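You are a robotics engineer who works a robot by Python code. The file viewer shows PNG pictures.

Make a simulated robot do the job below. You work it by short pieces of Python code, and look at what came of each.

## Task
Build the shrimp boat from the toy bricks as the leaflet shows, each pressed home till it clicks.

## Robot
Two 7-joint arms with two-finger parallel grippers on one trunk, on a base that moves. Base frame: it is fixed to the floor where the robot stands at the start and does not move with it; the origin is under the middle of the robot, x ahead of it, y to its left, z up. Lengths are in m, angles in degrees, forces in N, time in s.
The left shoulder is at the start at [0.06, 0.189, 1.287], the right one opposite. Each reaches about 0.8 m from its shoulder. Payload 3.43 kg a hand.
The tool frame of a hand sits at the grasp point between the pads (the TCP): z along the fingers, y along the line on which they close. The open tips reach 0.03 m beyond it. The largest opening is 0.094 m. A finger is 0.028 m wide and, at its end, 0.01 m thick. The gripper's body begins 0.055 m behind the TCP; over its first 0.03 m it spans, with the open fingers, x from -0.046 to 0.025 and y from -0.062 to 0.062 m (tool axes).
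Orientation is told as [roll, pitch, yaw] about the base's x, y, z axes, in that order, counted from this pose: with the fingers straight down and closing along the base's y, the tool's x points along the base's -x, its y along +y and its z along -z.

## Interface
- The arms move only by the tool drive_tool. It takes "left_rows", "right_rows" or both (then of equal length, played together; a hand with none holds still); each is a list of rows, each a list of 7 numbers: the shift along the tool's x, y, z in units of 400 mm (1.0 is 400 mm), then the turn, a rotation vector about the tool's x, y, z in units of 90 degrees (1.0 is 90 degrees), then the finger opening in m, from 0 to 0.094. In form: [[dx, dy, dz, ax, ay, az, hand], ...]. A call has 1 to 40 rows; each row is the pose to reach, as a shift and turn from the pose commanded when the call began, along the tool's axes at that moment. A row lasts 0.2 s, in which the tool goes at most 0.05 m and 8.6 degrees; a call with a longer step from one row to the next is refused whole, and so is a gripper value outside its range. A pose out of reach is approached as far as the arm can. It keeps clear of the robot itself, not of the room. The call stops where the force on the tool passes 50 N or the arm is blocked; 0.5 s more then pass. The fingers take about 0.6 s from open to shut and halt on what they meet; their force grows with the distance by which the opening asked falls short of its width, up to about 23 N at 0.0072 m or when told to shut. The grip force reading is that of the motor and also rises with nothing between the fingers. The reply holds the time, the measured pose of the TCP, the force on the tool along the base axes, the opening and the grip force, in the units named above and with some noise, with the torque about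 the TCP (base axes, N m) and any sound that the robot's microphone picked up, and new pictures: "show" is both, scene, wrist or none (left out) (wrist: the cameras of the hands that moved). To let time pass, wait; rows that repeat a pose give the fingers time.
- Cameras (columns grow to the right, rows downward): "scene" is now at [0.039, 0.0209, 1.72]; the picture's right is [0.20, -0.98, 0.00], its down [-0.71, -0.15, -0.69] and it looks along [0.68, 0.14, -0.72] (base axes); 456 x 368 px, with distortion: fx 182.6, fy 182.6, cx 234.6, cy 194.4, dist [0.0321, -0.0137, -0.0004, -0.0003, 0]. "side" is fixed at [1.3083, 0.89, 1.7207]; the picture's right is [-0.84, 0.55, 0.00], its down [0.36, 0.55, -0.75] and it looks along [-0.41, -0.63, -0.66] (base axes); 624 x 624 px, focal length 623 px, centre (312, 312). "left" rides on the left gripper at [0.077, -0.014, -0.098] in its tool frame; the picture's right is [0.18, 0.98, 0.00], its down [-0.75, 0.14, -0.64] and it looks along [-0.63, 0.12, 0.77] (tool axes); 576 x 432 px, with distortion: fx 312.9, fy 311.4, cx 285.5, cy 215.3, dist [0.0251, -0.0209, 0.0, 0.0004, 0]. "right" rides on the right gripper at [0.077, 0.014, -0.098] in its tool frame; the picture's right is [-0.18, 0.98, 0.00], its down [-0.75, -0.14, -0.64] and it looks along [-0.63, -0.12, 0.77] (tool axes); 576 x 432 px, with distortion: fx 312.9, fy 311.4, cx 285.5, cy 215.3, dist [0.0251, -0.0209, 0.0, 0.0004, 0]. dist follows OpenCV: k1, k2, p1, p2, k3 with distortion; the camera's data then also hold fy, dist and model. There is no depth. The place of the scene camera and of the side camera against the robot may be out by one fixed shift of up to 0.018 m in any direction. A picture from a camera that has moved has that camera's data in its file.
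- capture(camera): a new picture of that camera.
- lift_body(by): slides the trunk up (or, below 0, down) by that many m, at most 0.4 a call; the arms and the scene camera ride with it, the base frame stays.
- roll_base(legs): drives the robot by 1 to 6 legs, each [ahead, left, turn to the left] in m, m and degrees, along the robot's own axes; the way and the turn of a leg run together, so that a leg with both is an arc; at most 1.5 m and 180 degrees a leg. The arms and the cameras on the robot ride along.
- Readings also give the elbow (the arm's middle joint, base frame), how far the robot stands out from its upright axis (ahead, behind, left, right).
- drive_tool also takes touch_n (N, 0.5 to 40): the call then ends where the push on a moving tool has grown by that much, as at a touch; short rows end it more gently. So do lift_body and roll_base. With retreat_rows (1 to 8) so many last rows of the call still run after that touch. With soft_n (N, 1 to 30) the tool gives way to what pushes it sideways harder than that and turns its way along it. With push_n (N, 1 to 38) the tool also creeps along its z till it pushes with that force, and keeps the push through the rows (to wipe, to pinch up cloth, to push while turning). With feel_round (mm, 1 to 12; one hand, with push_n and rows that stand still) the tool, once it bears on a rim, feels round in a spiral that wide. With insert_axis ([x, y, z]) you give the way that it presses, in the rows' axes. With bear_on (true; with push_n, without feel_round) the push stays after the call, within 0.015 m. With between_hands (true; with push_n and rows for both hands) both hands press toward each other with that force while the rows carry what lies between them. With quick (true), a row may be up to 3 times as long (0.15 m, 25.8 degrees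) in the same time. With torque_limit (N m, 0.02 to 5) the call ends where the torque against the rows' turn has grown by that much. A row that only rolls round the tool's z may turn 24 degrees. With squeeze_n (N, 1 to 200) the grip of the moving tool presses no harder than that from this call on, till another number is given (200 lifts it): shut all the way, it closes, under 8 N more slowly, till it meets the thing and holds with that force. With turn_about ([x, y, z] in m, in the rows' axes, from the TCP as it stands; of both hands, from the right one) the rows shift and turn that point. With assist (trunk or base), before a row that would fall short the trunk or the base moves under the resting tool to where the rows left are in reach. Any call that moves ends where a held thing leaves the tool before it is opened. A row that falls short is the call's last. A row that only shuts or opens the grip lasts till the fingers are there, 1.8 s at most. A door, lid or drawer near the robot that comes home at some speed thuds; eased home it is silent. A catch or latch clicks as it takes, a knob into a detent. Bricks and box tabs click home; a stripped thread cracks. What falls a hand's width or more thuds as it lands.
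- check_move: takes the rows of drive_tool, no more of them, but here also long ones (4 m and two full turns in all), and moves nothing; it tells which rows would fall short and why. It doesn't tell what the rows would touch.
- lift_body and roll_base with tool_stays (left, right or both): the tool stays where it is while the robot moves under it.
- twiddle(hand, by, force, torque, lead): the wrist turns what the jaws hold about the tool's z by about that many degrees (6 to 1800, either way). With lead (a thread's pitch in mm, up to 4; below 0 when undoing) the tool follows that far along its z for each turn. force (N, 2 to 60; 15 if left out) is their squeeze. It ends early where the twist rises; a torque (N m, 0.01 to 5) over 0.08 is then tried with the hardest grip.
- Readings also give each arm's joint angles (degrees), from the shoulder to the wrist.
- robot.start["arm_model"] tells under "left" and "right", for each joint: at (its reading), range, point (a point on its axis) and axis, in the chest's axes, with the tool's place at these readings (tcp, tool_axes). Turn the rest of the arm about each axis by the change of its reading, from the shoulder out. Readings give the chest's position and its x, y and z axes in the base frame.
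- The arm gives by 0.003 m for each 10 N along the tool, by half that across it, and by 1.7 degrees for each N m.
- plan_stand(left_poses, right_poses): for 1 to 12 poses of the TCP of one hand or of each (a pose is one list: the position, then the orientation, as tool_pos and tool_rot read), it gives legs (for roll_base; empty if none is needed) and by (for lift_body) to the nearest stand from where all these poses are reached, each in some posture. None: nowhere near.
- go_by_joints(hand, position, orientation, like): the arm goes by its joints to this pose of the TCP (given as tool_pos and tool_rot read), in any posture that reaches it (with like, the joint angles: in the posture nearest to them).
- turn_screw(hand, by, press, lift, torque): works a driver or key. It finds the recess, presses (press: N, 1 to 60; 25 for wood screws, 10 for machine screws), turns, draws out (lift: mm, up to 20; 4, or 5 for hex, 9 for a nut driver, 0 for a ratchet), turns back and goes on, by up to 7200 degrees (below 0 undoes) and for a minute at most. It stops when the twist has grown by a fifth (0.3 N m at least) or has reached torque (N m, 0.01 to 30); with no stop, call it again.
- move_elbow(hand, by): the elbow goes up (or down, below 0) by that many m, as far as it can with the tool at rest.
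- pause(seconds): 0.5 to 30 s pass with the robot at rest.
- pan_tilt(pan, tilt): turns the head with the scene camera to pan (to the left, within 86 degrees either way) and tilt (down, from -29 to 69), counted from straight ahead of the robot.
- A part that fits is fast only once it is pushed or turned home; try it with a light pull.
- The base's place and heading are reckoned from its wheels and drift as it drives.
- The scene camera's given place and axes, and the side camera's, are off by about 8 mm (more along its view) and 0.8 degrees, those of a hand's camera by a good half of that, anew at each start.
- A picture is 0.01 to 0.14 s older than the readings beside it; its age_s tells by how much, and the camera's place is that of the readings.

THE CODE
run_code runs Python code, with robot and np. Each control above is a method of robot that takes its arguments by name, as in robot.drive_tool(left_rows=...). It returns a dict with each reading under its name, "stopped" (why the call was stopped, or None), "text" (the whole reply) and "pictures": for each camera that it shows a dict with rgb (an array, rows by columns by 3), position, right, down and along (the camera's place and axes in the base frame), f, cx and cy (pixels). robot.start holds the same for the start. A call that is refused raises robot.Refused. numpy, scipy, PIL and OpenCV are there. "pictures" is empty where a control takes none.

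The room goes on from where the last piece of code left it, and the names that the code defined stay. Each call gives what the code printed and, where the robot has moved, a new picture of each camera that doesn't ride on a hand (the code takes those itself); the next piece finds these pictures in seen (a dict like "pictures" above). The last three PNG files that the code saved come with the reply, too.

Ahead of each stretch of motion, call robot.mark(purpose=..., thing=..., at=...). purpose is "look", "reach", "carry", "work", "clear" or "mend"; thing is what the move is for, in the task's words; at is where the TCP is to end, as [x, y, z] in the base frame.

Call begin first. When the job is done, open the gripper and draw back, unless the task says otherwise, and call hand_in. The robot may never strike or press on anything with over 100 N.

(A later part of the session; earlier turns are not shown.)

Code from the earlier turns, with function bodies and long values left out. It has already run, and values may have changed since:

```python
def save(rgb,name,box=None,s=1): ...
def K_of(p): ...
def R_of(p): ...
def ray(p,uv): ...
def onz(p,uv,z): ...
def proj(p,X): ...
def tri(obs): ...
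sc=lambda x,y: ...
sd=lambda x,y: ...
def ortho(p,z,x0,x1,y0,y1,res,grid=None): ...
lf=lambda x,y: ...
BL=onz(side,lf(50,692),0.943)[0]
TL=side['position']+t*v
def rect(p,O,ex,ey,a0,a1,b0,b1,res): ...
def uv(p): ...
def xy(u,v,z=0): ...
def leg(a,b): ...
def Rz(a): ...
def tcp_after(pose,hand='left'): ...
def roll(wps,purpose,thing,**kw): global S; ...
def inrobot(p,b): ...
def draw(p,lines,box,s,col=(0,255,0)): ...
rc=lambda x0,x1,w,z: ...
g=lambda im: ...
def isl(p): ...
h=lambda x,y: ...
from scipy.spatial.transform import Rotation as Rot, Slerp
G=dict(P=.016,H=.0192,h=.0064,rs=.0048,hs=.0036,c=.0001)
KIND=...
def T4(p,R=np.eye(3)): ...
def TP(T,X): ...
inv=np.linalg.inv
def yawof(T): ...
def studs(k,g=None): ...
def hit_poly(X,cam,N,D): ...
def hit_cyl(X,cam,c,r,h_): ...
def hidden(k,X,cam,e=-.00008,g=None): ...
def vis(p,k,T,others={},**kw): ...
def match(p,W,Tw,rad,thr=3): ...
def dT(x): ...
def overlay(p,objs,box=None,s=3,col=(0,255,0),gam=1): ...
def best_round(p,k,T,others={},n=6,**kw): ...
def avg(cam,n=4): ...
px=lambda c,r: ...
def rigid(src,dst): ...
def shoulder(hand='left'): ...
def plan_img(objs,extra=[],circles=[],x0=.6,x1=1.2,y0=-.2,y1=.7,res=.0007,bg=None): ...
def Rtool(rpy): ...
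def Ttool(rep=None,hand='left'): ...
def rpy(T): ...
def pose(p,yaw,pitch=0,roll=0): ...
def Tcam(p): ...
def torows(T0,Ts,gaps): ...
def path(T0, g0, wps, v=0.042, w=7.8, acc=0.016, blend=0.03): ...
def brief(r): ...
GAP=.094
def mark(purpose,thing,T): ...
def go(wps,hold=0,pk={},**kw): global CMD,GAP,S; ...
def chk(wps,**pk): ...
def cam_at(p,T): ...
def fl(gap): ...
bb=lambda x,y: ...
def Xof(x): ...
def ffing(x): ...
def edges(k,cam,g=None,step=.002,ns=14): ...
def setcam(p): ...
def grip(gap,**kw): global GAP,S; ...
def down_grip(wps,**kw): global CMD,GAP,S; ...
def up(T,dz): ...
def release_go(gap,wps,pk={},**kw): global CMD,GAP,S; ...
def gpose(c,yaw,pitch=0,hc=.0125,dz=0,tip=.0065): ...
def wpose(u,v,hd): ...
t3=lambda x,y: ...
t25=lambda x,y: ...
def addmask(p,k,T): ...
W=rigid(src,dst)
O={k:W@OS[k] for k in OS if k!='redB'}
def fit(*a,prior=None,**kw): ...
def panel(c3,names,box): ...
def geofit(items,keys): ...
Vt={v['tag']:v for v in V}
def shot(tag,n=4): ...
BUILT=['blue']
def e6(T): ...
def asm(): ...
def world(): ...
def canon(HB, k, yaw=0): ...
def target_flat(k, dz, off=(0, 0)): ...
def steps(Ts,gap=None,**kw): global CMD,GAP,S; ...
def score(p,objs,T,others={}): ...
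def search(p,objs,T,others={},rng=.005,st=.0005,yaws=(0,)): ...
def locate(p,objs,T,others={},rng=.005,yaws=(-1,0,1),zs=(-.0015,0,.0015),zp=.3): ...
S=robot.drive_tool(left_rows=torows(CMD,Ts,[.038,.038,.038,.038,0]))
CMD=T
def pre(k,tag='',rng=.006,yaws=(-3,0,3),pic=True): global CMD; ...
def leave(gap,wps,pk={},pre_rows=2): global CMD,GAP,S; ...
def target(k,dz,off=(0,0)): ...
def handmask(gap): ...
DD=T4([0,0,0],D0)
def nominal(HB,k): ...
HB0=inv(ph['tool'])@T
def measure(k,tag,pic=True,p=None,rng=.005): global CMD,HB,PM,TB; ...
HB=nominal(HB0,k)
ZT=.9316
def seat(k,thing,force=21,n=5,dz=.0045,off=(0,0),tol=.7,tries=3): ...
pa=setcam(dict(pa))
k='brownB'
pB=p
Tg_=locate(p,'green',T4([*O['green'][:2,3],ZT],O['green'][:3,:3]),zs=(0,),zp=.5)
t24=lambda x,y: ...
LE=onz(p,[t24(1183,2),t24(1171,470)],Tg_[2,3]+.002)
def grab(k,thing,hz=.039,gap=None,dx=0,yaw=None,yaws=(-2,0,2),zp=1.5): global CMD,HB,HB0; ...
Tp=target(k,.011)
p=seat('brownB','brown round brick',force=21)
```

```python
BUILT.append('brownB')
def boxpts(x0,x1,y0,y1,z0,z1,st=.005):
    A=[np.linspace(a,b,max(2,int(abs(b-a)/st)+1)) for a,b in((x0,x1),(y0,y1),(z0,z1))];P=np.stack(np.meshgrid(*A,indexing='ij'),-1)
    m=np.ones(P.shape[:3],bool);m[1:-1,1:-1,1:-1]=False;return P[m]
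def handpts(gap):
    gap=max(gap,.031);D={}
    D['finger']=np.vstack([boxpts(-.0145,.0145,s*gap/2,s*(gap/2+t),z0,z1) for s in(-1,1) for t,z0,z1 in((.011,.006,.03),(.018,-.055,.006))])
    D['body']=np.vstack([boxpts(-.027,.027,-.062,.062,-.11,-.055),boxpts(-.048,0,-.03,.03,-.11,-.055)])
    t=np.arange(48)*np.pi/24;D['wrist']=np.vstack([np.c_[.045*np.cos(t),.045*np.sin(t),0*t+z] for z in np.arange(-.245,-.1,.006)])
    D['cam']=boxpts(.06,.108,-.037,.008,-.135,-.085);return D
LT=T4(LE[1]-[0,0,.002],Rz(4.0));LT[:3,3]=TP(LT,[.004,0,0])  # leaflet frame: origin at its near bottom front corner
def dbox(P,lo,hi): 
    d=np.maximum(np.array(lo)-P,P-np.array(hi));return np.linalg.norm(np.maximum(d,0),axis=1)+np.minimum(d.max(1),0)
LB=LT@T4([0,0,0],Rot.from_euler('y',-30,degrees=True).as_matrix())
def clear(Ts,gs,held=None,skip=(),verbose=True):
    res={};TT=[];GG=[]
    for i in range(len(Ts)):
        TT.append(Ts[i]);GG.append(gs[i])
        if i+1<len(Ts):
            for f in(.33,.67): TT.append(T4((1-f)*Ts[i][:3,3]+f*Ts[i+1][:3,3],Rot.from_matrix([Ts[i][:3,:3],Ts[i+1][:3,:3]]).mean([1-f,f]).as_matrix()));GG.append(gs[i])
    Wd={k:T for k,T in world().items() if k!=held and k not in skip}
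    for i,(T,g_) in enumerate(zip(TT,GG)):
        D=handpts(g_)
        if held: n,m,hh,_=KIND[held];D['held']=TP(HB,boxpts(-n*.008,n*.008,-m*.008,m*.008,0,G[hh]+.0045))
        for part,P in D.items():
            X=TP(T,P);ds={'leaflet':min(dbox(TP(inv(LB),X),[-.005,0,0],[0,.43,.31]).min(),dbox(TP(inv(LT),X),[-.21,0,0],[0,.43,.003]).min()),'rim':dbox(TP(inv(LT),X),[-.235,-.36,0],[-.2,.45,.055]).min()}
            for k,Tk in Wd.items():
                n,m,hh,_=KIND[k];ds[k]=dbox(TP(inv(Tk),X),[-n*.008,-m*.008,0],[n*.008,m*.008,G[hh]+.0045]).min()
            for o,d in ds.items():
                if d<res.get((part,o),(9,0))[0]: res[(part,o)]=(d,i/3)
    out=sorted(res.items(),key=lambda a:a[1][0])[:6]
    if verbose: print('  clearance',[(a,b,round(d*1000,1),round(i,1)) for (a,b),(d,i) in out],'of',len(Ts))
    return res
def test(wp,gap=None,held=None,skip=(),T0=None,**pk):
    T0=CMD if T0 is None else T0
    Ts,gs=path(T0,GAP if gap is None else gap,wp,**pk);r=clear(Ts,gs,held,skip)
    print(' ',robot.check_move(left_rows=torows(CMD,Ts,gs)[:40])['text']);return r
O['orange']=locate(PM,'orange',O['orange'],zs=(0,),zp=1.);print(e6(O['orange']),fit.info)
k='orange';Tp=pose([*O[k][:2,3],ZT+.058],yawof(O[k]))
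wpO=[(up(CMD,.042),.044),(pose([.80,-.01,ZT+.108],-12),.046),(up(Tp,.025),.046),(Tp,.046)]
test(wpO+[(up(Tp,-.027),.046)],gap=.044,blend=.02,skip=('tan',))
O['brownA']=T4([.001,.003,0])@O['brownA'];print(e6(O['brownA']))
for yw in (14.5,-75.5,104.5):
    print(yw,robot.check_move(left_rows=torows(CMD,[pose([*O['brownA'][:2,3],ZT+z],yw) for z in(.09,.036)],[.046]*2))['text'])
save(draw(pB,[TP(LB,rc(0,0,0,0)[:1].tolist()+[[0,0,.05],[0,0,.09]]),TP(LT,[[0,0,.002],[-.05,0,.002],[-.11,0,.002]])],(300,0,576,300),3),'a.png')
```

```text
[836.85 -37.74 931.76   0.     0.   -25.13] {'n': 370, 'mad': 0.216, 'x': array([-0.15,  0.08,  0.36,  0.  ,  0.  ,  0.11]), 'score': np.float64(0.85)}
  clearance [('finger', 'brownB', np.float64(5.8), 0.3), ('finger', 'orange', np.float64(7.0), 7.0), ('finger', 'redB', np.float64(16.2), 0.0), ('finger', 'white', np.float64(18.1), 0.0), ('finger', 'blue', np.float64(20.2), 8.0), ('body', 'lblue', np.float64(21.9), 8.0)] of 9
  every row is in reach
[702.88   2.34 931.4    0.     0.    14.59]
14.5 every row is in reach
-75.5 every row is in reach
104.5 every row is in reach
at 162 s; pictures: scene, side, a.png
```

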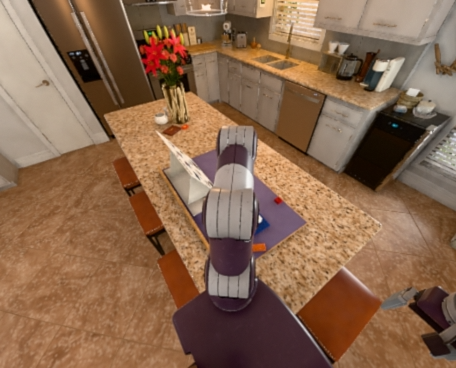

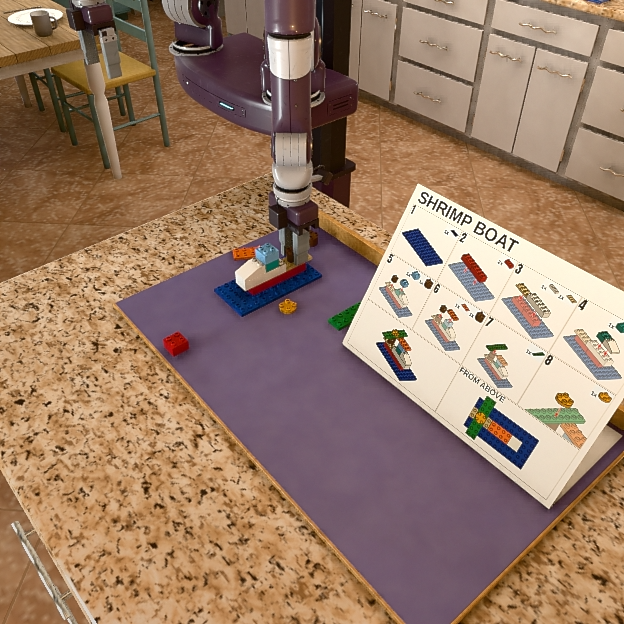

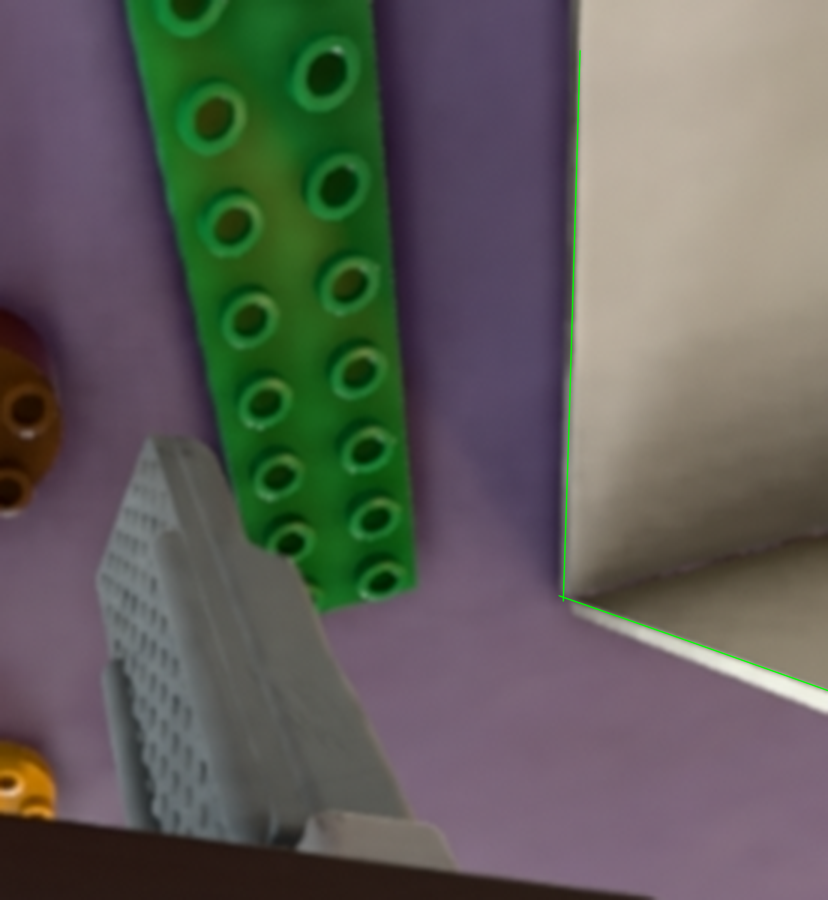

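```python
LB=LB@T4([.004,0,0])
mark('reach','orange 2x4 plate',Tp)
leave(.044,wpO,pk=dict(blend=.02))
p=pre(k,pic=False);assert fit.info['score']>.6
p=grab(k,'orange 2x4 plate',hz=.0312)
Tp=target(k,.011)
wp=[(up(CMD,.105),0),(up(Tp,.018),0),(Tp,0)]
res=test(wp,held=k,acc=.012,blend=.025)
assert min(d for d,i in res.values())>.005
mark('carry','orange 2x4 plate',Tp)
go(wp,pk=dict(acc=.012,blend=.025))
p=measure(k,k+' hover')
```

```text
t 164.4 stop None pos [0.836, -0.0368, 0.993] rot [-0.2, -0.3, -25.2] F [-0.5, 0.1, 0.1] tq [-0.01, 0.03, 0.04] gap 0.0467 gf 0.2 q [28.2, 11.2, 56.9, 109.9, 10.9, 2.1, -68.6] chest [0.5912, -0.3554, 1.2848]
   >> left joints allow a turn about the tool's z of: [270.0, -360.0]
   err mm [-0.8  0.9  3.4]
  orange [837.95 -38.38 931.88   0.     0.   -25.1 ] {'n': 373, 'mad': 0.133, 'x': array([-0.29, -0.3 ,  0.28,  0.  ,  0.  ,  0.02]), 'score': np.float64(0.89)} in tool [  1.52   0.36 -61.03   0.19   0.34   0.05]
t 166.6 stop None pos [0.8379, -0.039, 0.9625] rot [-0.1, 0.2, -25.1] F [0.3, -0.5, 1.1] tq [-0.04, 0.02, 0.03] gap 0.0311 gf 22.9 q [27.0, 16.2, 60.8, 104.1, 10.4, -1.1, -66.9] chest [0.591, -0.3555, 1.2847]
   >> left_mean force: [0.07, -0.1, -0.1]
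   >> left joints allow a turn about the tool's z of: [280.0, -360.0]
   err mm [-0.1 -0.6 -0.6]
  held [ -1.27  -0.05 -28.64   0.08  -0.16   0.14] [836.57 -38.92 933.53   0.     0.   -24.96] {'n': 290, 'mad': 0.243, 'x': array([-1.  ,  0.04,  1.93,  0.  ,  0.  ,  0.14]), 'score': np.float64(0.78)}
  clearance [('finger', 'lblue', np.float64(5.1), 9.0), ('held', 'lblue', np.float64(6.5), 9.0), ('finger', 'teal', np.float64(24.3), 9.0), ('finger', 'slope', np.float64(24.3), 9.0), ('body', 'lblue', np.float64(24.4), 0.0), ('held', 'slope', np.float64(25.7), 9.0)] of 10
  every row is in reach
t 170.2 stop None pos [0.8567, 0.0701, 1.053] rot [0.0, 0.2, 3.2] F [-1.1, 0.2, -0.1] tq [-0.03, 0.01, 0.0] gap 0.0311 gf 23.2 q [41.9, 31.6, 12.2, 121.4, -0.6, 14.8, -42.6] chest [0.5914, -0.3557, 1.285]
   >> left joints allow a turn about the tool's z of: [130.0, -210.0]
   rows 10 err mm [-0.5  1.4 -1.1]
 in hand [ -1.29   0.04 -28.63   1.01  -0.14   0.02] 263 0.212
 plate [855.77  68.17 931.61   0.     0.     3.18] 735 0.242 0.74  6dof [855.94  68.18 931.62   0.03  -0.29   3.13]
 REL [-0.    1.12  8.6   0.98  0.1   0.06]  6dof [0.3  1.17 8.6  0.95 0.4  0.1 ]
at 170 s; pictures: scene, side, h.png, l.png
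```

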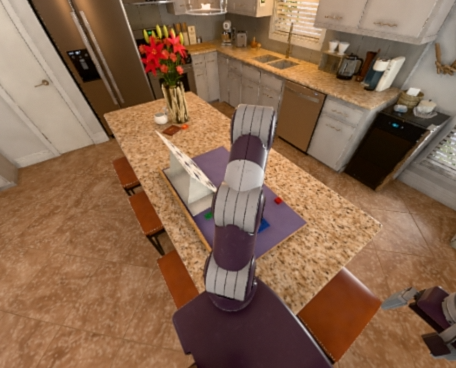

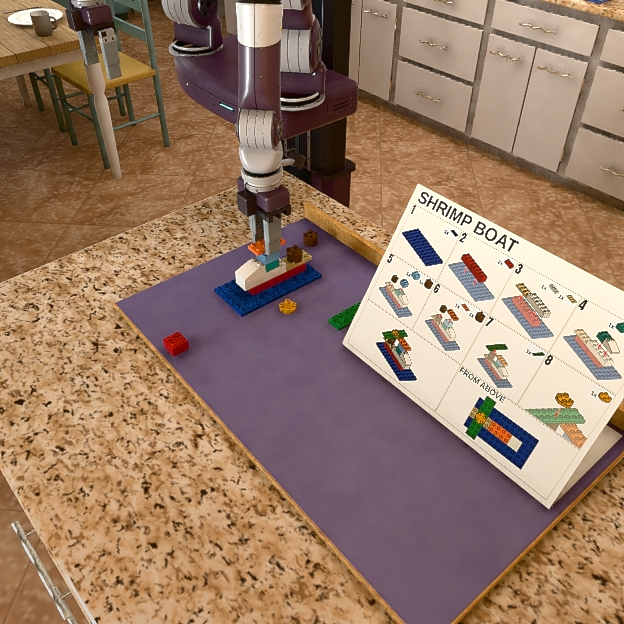

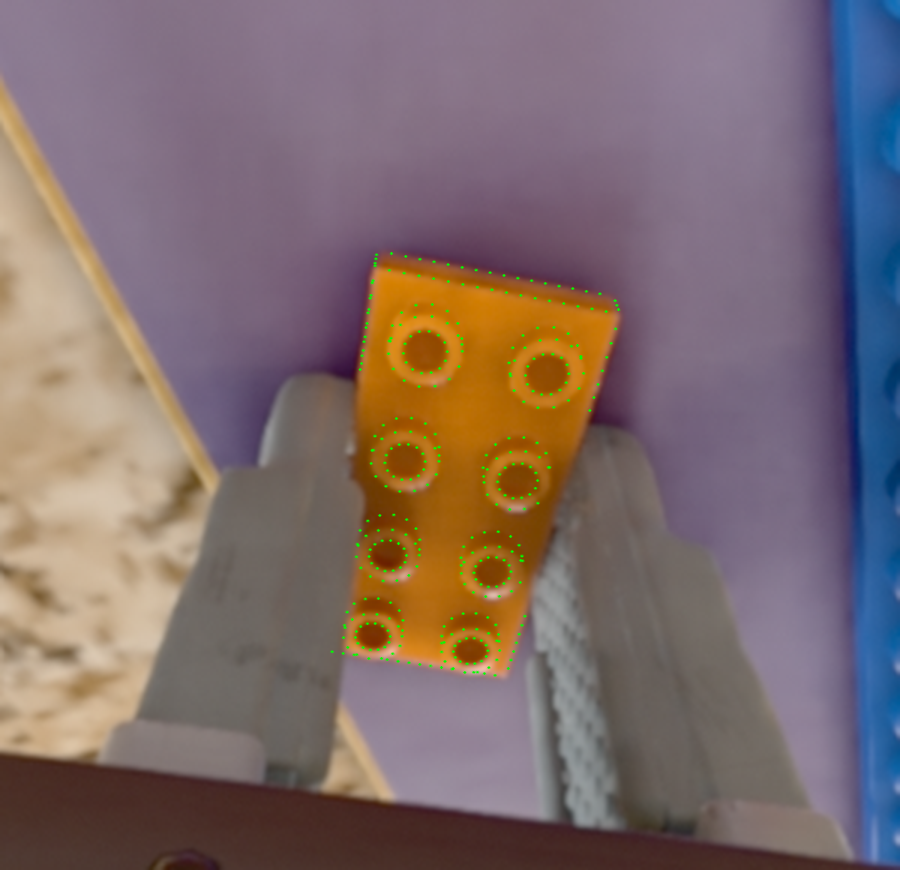

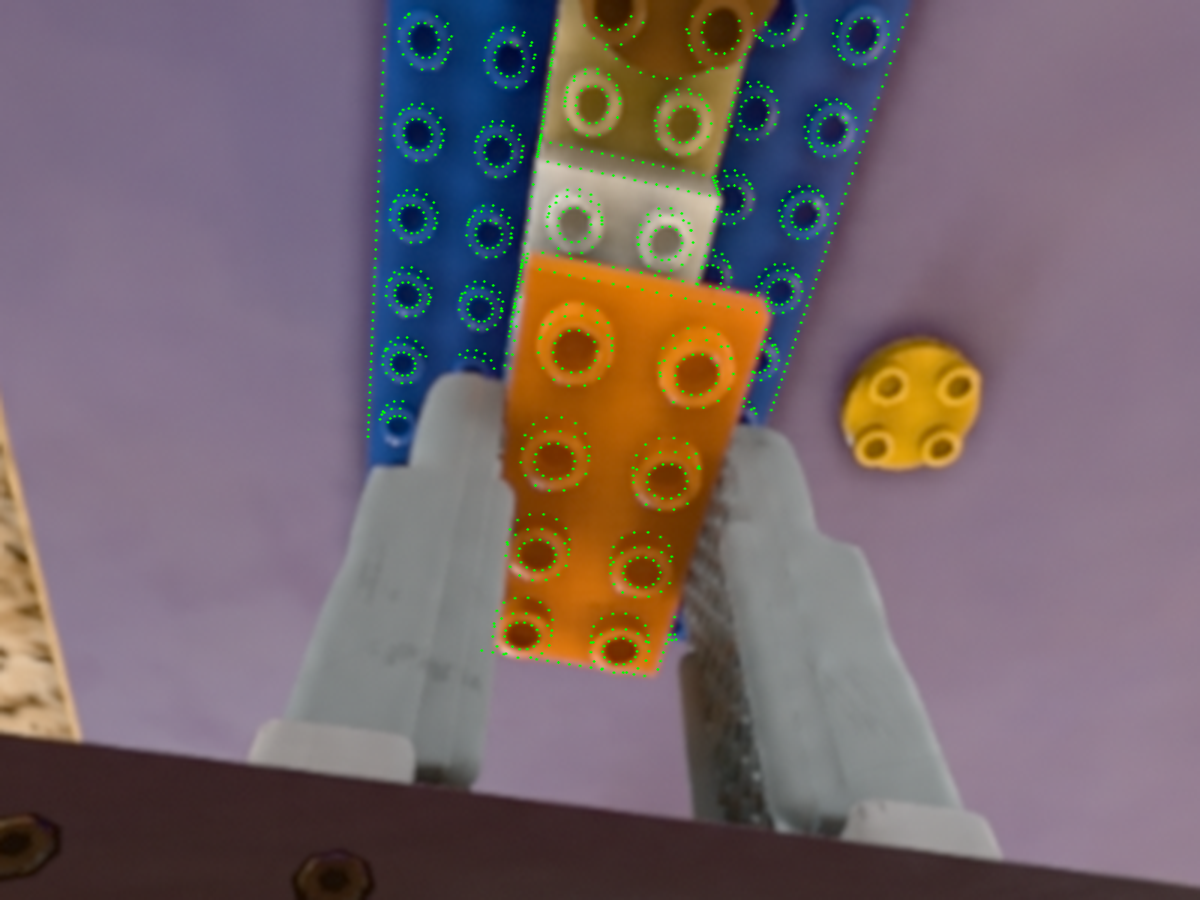

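```python
p=seat('orange','orange 2x4 plate',force=21,off=(-.0002,0))
```

```text
t 170.7 stop None pos [0.8565, 0.0684, 1.0487] rot [0.0, 0.2, 3.2] F [0.0, -0.2, -0.2] tq [0.03, -0.03, 0.01] gap 0.0311 gf 23.2 q [41.8, 32.1, 12.6, 121.4, -0.7, 14.1, -42.5] chest [0.5914, -0.3555, 1.285]
   >> left joints allow a turn about the tool's z of: [130.0, -210.0]
 in hand [ -1.31   0.02 -28.61   1.01  -0.12   0.11] 265 0.205
 plate [856.98  68.84 931.59   0.     0.     3.15] 741 0.236 0.75  6dof [857.15  68.87 931.56   0.04  -0.3    3.13]
 REL [-0.54 -0.21  5.28  0.99  0.11  0.1 ]  6dof [-0.25 -0.18  5.31  0.95  0.41  0.12]
t 171.9 stop None pos [0.8571, 0.0686, 1.0451] rot [0.5, 0.1, 2.8] F [-1.7, 1.2, 20.5] tq [0.06, 0.05, -0.05] gap 0.0309 gf 23.0 q [41.7, 32.9, 13.0, 120.9, -1.5, 13.0, -41.8] chest [0.5892, -0.3573, 1.286]
   >> left_mean force: [-0.98, 0.43, 14.16]
   >> left joints allow a turn about the tool's z of: [130.0, -210.0]
 in hand [ -1.33   0.02 -28.57   0.96  -0.1    0.12] 268 0.208
 plate [856.06  68.9  931.98   0.     0.     3.09] 779 0.227 0.76  6dof [856.18  68.92 931.93   0.04  -0.19   3.07]
 REL [-0.07  0.    1.03  1.44 -0.1  -0.09]  6dof [ 0.09  0.05  1.08  1.4   0.08 -0.06]
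at 172 s; pictures: scene, side, l.png
```

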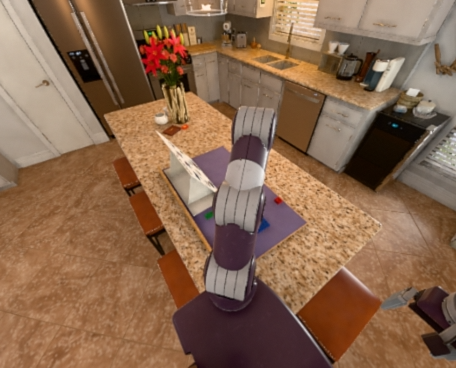

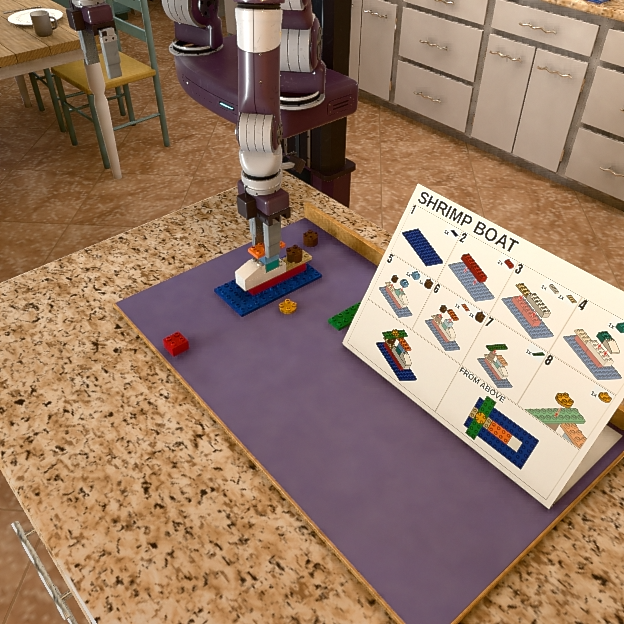

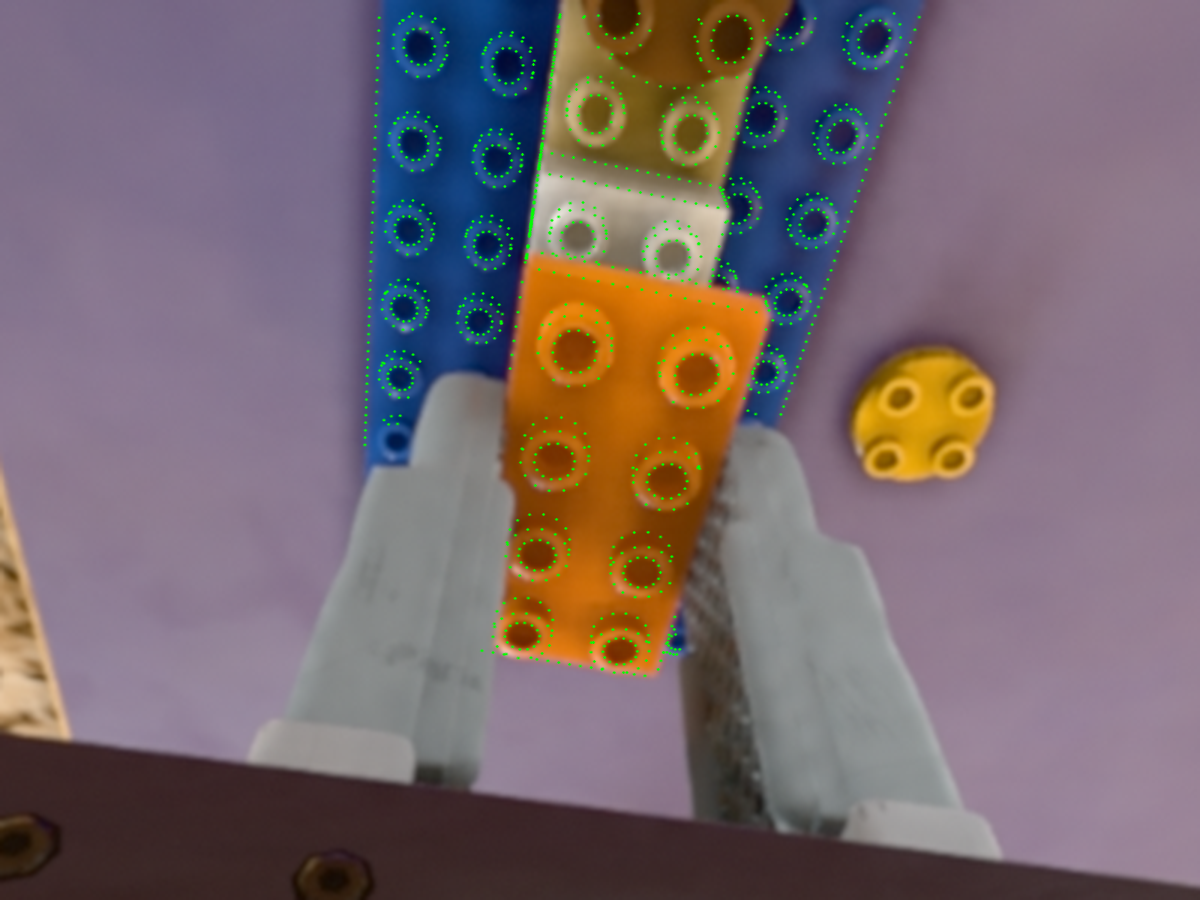

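```python
steps([CMD]*3,push_n=28);p=measure('orange','orange pressed2',rng=.004)
```

```text
t 172.8 stop None pos [0.8565, 0.0677, 1.0437] rot [0.5, 0.0, 2.9] F [-2.1, 0.4, 25.9] tq [0.0, 0.11, 0.01] gap 0.031 gf 23.3 q [41.7, 33.1, 13.1, 120.7, -1.5, 12.8, -41.7] chest [0.5889, -0.3576, 1.286]
   >> left_mean force: [-1.55, 0.04, 24.01]
   >> left joints allow a turn about the tool's z of: [130.0, -210.0]
 in hand [ -1.39  -0.09 -28.49   0.03  -0.05  -0.04] 274 0.236
 plate [857.    67.9  931.4    0.     0.     3.08] 778 0.225 0.76  6dof [857.09  67.88 931.4   -0.1   -0.17   3.07]
 REL [-0.1   0.06  0.36  0.49 -0.11 -0.24]  6dof [ 0.06 -0.05  0.36  0.58  0.07 -0.22]
at 173 s; pictures: scene, side, l.png
```

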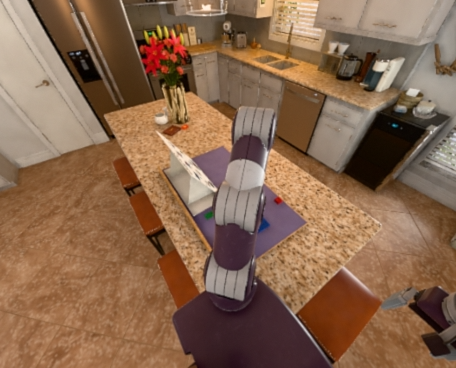

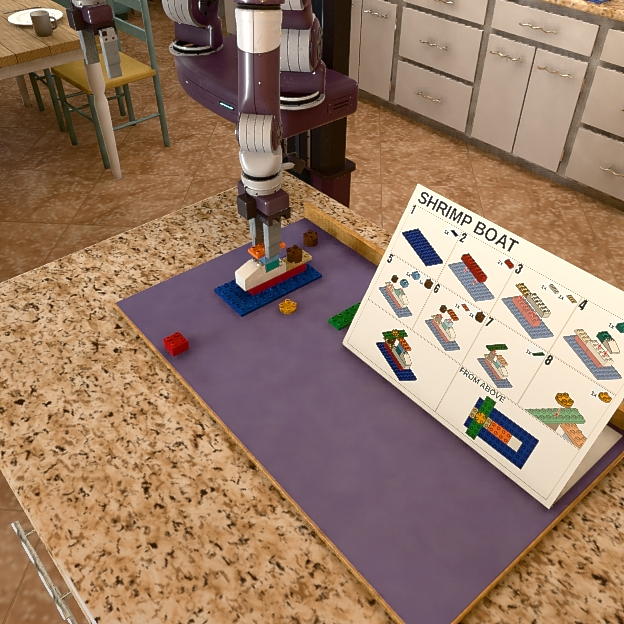

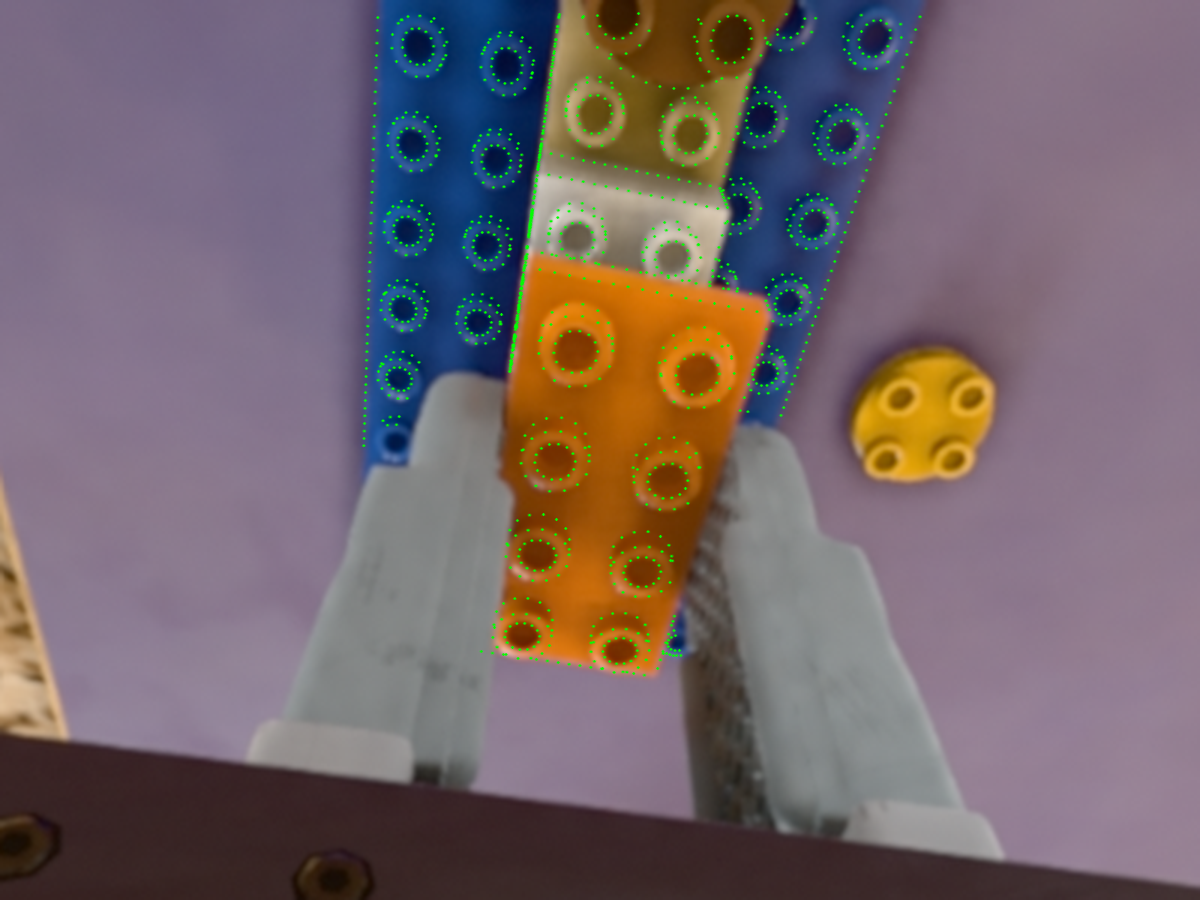

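```python
steps([CMD]*3,push_n=35);p=measure('orange','orange pressed3',rng=.004)
```

```text
t 173.6 stop None pos [0.8578, 0.0685, 1.0404] rot [0.6, -0.1, 3.0] F [-1.1, 2.1, 28.6] tq [-0.01, 0.04, 0.02] gap 0.0311 gf 22.9 q [41.8, 33.4, 13.4, 120.6, -1.4, 12.1, -41.8] chest [0.5889, -0.3575, 1.2859]
   >> left_mean force: [-1.71, 0.45, 27.13]
   >> left joints allow a turn about the tool's z of: [130.0, -210.0]
   >> heard: click
 in hand [ -1.52  -0.03 -25.61  -0.74   0.21  -0.18] 264 0.212
 plate [856.66  68.29 932.12   0.     0.     3.12] 760 0.24 0.75  6dof [856.77  68.28 932.17  -0.03  -0.22   3.09]
 REL [-0.06  0.16 -0.15 -0.17  0.02 -0.34]  6dof [ 0.15  0.13 -0.2  -0.14  0.24 -0.31]
at 174 s; pictures: scene, side, l.png
```

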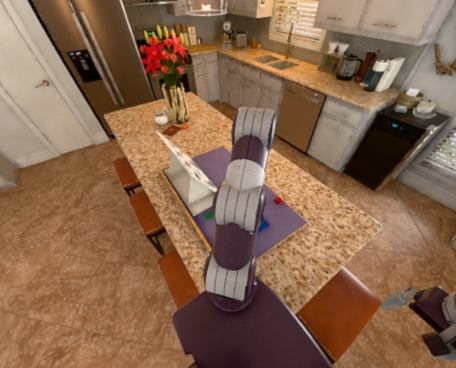

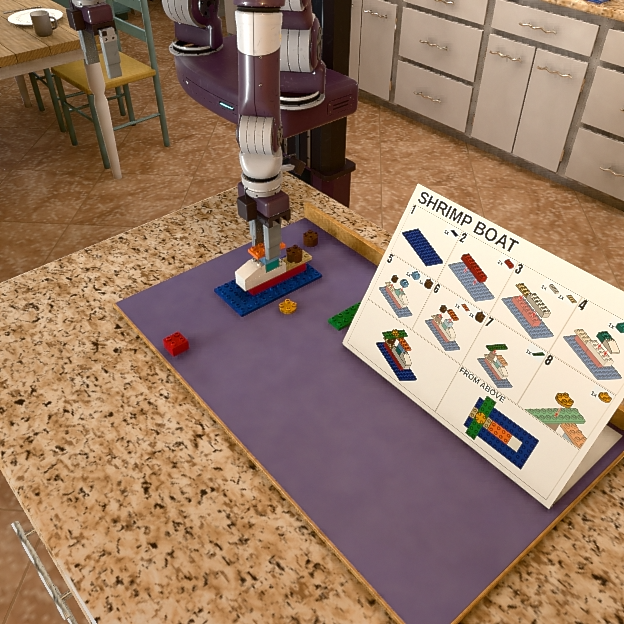

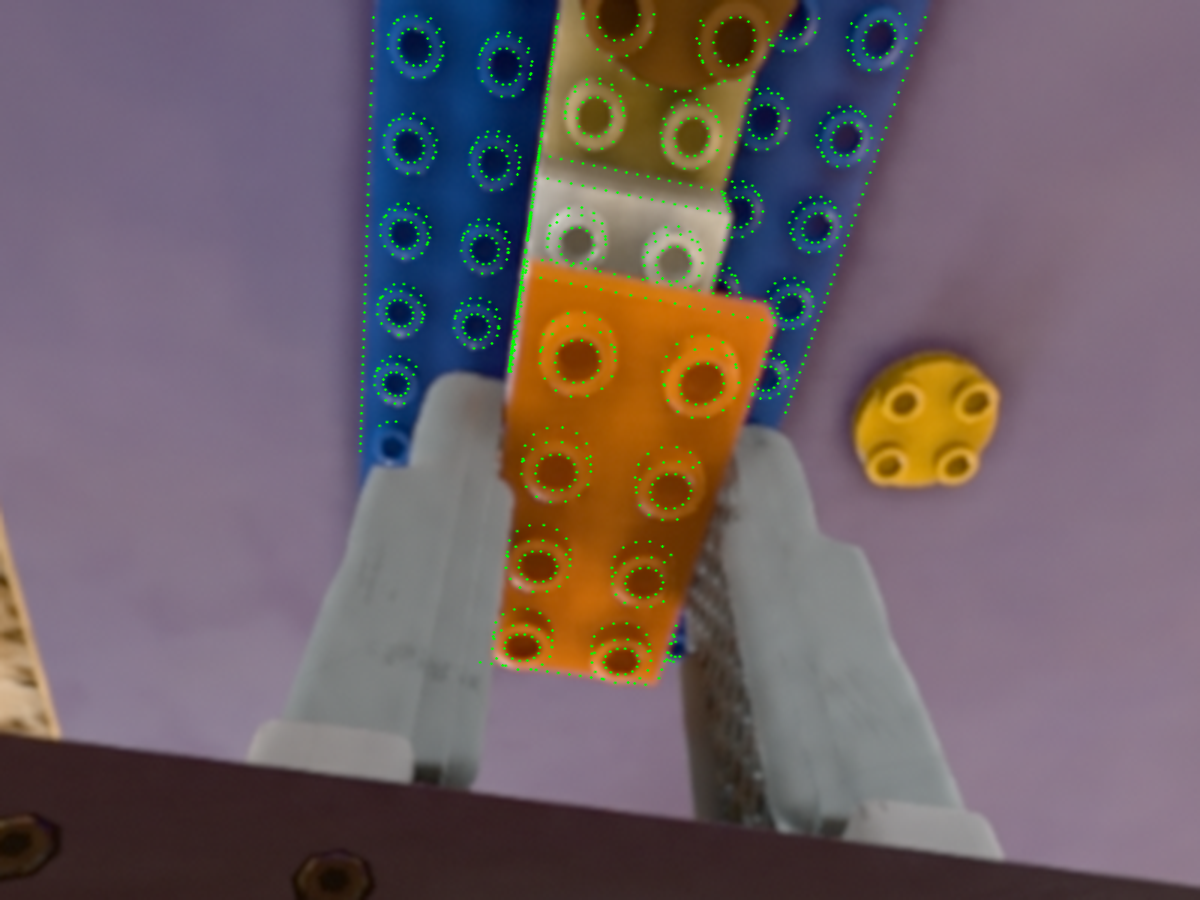

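```python
BUILT.append('orange')
k='brownA';Tp=pose([*O[k][:2,3],ZT+.068],yawof(O[k]))
wp=[(up(CMD,.035),.044),(up(Tp,.055),.047),(Tp,.047)]
res=test(wp+[(up(Tp,-.032),.047)],gap=.044,blend=.02)
assert min(d for d,i in res.values())>.004
mark('reach','second brown round brick',Tp)
leave(.044,wp,pk=dict(blend=.02))
p=pre(k,yaws=(-8,-4,0,4,8),rng=.008)
```

```text
clearance [('finger', 'orange', np.float64(5.7), 0.0), ('finger', 'lblue', np.float64(5.8), 0.0), ('finger', 'brownA', np.float64(7.5), 7.7), ('finger', 'rim', np.float64(20.2), 7.3), ('finger', 'teal', np.float64(21.0), 0.0), ('finger', 'slope', np.float64(21.1), 0.0)] of 10
  every row is in reach
t 176.3 stop None pos [0.7006, 0.0008, 0.9999] rot [-0.6, 0.2, 14.6] F [0.0, 0.5, 0.1] tq [-0.01, -0.01, 0.0] gap 0.047 gf 0.1 q [64.3, 16.6, 46.3, 129.8, -0.6, -12.3, -53.5] chest [0.5891, -0.3541, 1.2835]
   >> left joints allow a turn about the tool's z of: [280.0, -360.0]
   err mm [-2.3 -1.5  0.3]
  brownA [709.58   2.31 930.93   0.     0.    14.41] {'n': 172, 'mad': 0.234, 'x': array([ 0.19, -0.08, -0.67,  0.  ,  0.  , -0.18]), 'score': np.float64(0.62)} in tool [  9.11  -0.01 -68.81   0.51  -0.21  -0.14]
at 176 s; pictures: scene, side, l.png
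```

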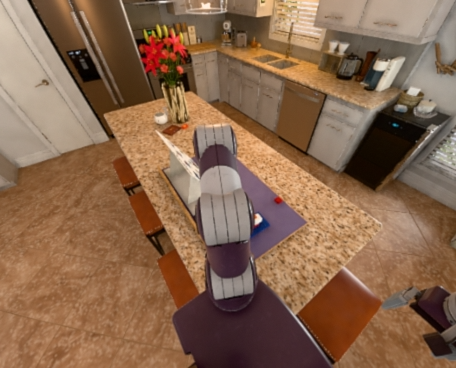

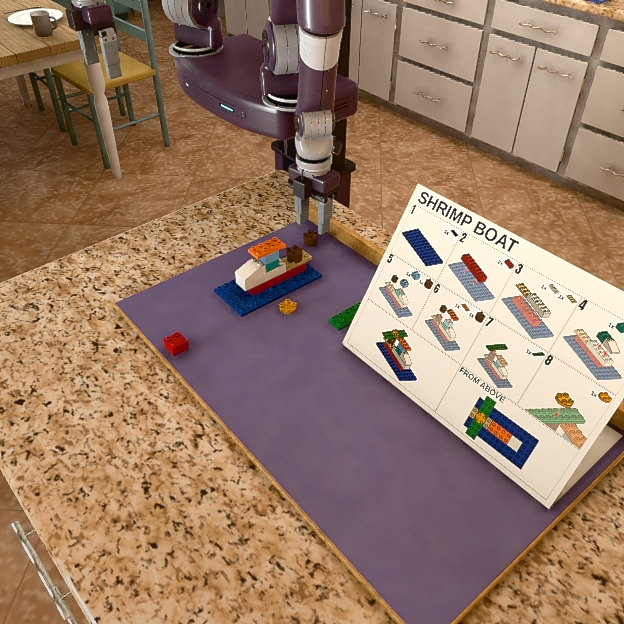

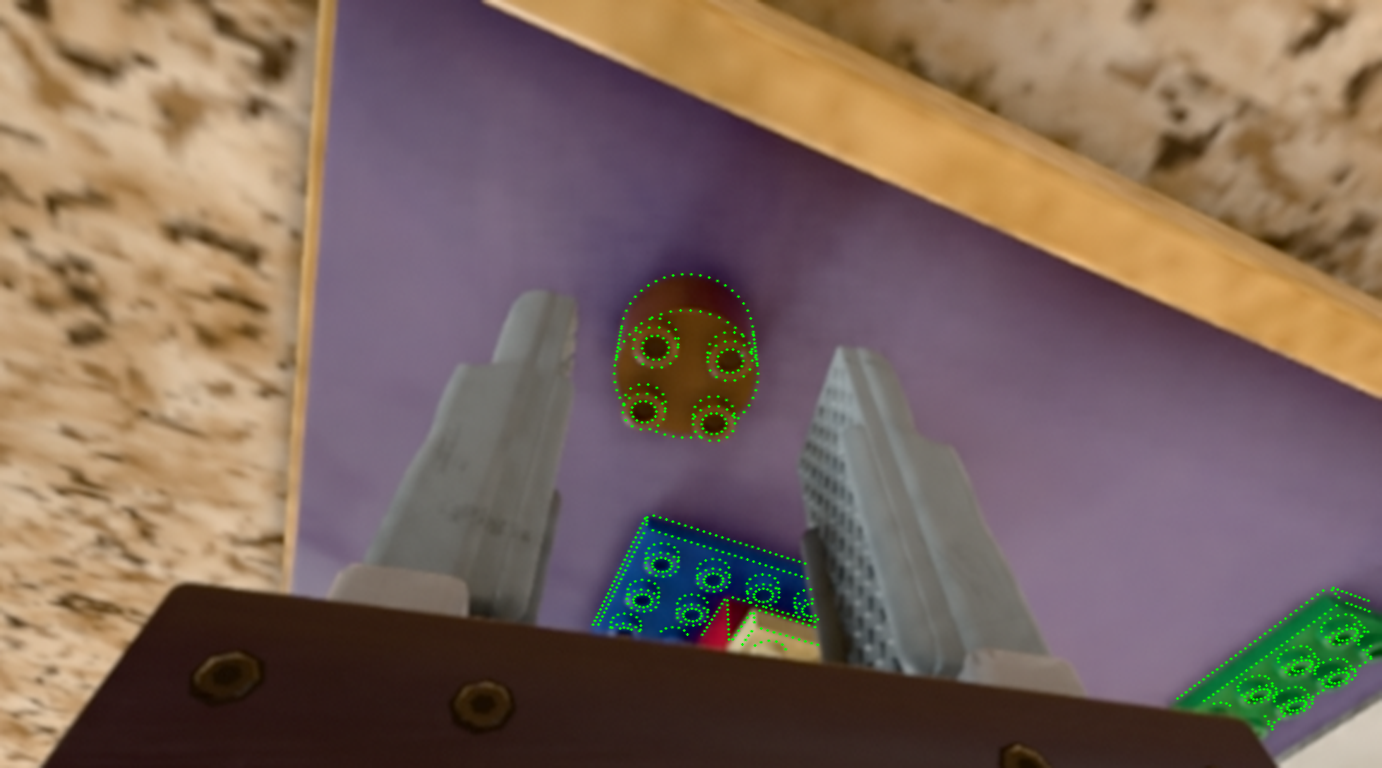

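```python
O[k][2,3]=ZT
p=grab(k,'second brown round brick',hz=.0365,yaws=(-6,-3,0,3,6),zp=6)
Tp=target(k,.011);print(rpy(Tp))
wp=[(up(CMD,.068),0),(T4([-.006,0,.012])@Tp,0),(Tp,0)]
res=test(wp,held=k,acc=.012,blend=.02)
assert min(d for d,i in res.values())>.005
mark('carry','second brown round brick',Tp)
go(wp,pk=dict(acc=.012,blend=.02))
p=measure(k,k+' hover')
```

```text
t 178.1 stop None pos [0.7093, 0.0027, 0.9675] rot [0.2, 0.2, 14.6] F [0.2, -0.4, -0.1] tq [-0.03, 0.01, 0.0] gap 0.0306 gf 23.3 q [61.3, 23.1, 49.6, 123.6, 1.1, -16.2, -52.1] chest [0.5893, -0.3537, 1.2835]
   >> left_mean force: [0.04, -0.09, 0.38]
   >> left joints allow a turn about the tool's z of: [120.0, -220.0]
   err mm [-0.3  0.4 -0.6]
  held [ -1.68   0.09 -35.8   -0.05  -0.29  -0.35] [708.28   1.89 931.6    0.     0.    14.24] {'n': 109, 'mad': 0.248, 'x': array([ 0.21,  0.02, -0.  ,  0.  ,  0.  , -0.17]), 'score': np.float64(0.52)}
[0.0541 0.2946 3.4727]
  clearance [('held', 'brownB', np.float64(6.5), 7.0), ('finger', 'brownB', np.float64(12.2), 7.0), ('finger', 'orange', np.float64(15.6), 7.0), ('held', 'orange', np.float64(16.0), 7.0), ('held', 'white', np.float64(20.6), 7.0), ('finger', 'white', np.float64(24.3), 7.0)] of 8
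  every row is in reach
t 180.4 stop None pos [0.7941, 0.067, 1.0338] rot [0.1, 0.2, 3.3] F [0.5, 0.5, 0.2] tq [-0.03, -0.01, -0.03] gap 0.0306 gf 22.7 q [50.8, 41.0, -1.0, 137.6, -4.3, 2.4, -47.5] chest [0.5904, -0.3546, 1.2889]
   >> left joints allow a turn about the tool's z of: [130.0, -230.0]
   rows 8 err mm [-0.5  2.2  3.7]
 in hand [ -1.47   0.09 -35.8   -0.    -0.29  -0.2 ] 119 0.259
 plate [856.05  66.99 931.55   0.     0.     3.14] 841 0.272 0.65  6dof [856.04  66.72 931.4   -0.27   0.09   3.01]
 REL [ 1.81  2.33 14.53  0.04 -0.07  0.01]  6dof [ 1.73  2.14 14.6   0.31 -0.15  0.13]
at 180 s; pictures: scene, side, h.png, l.png
```

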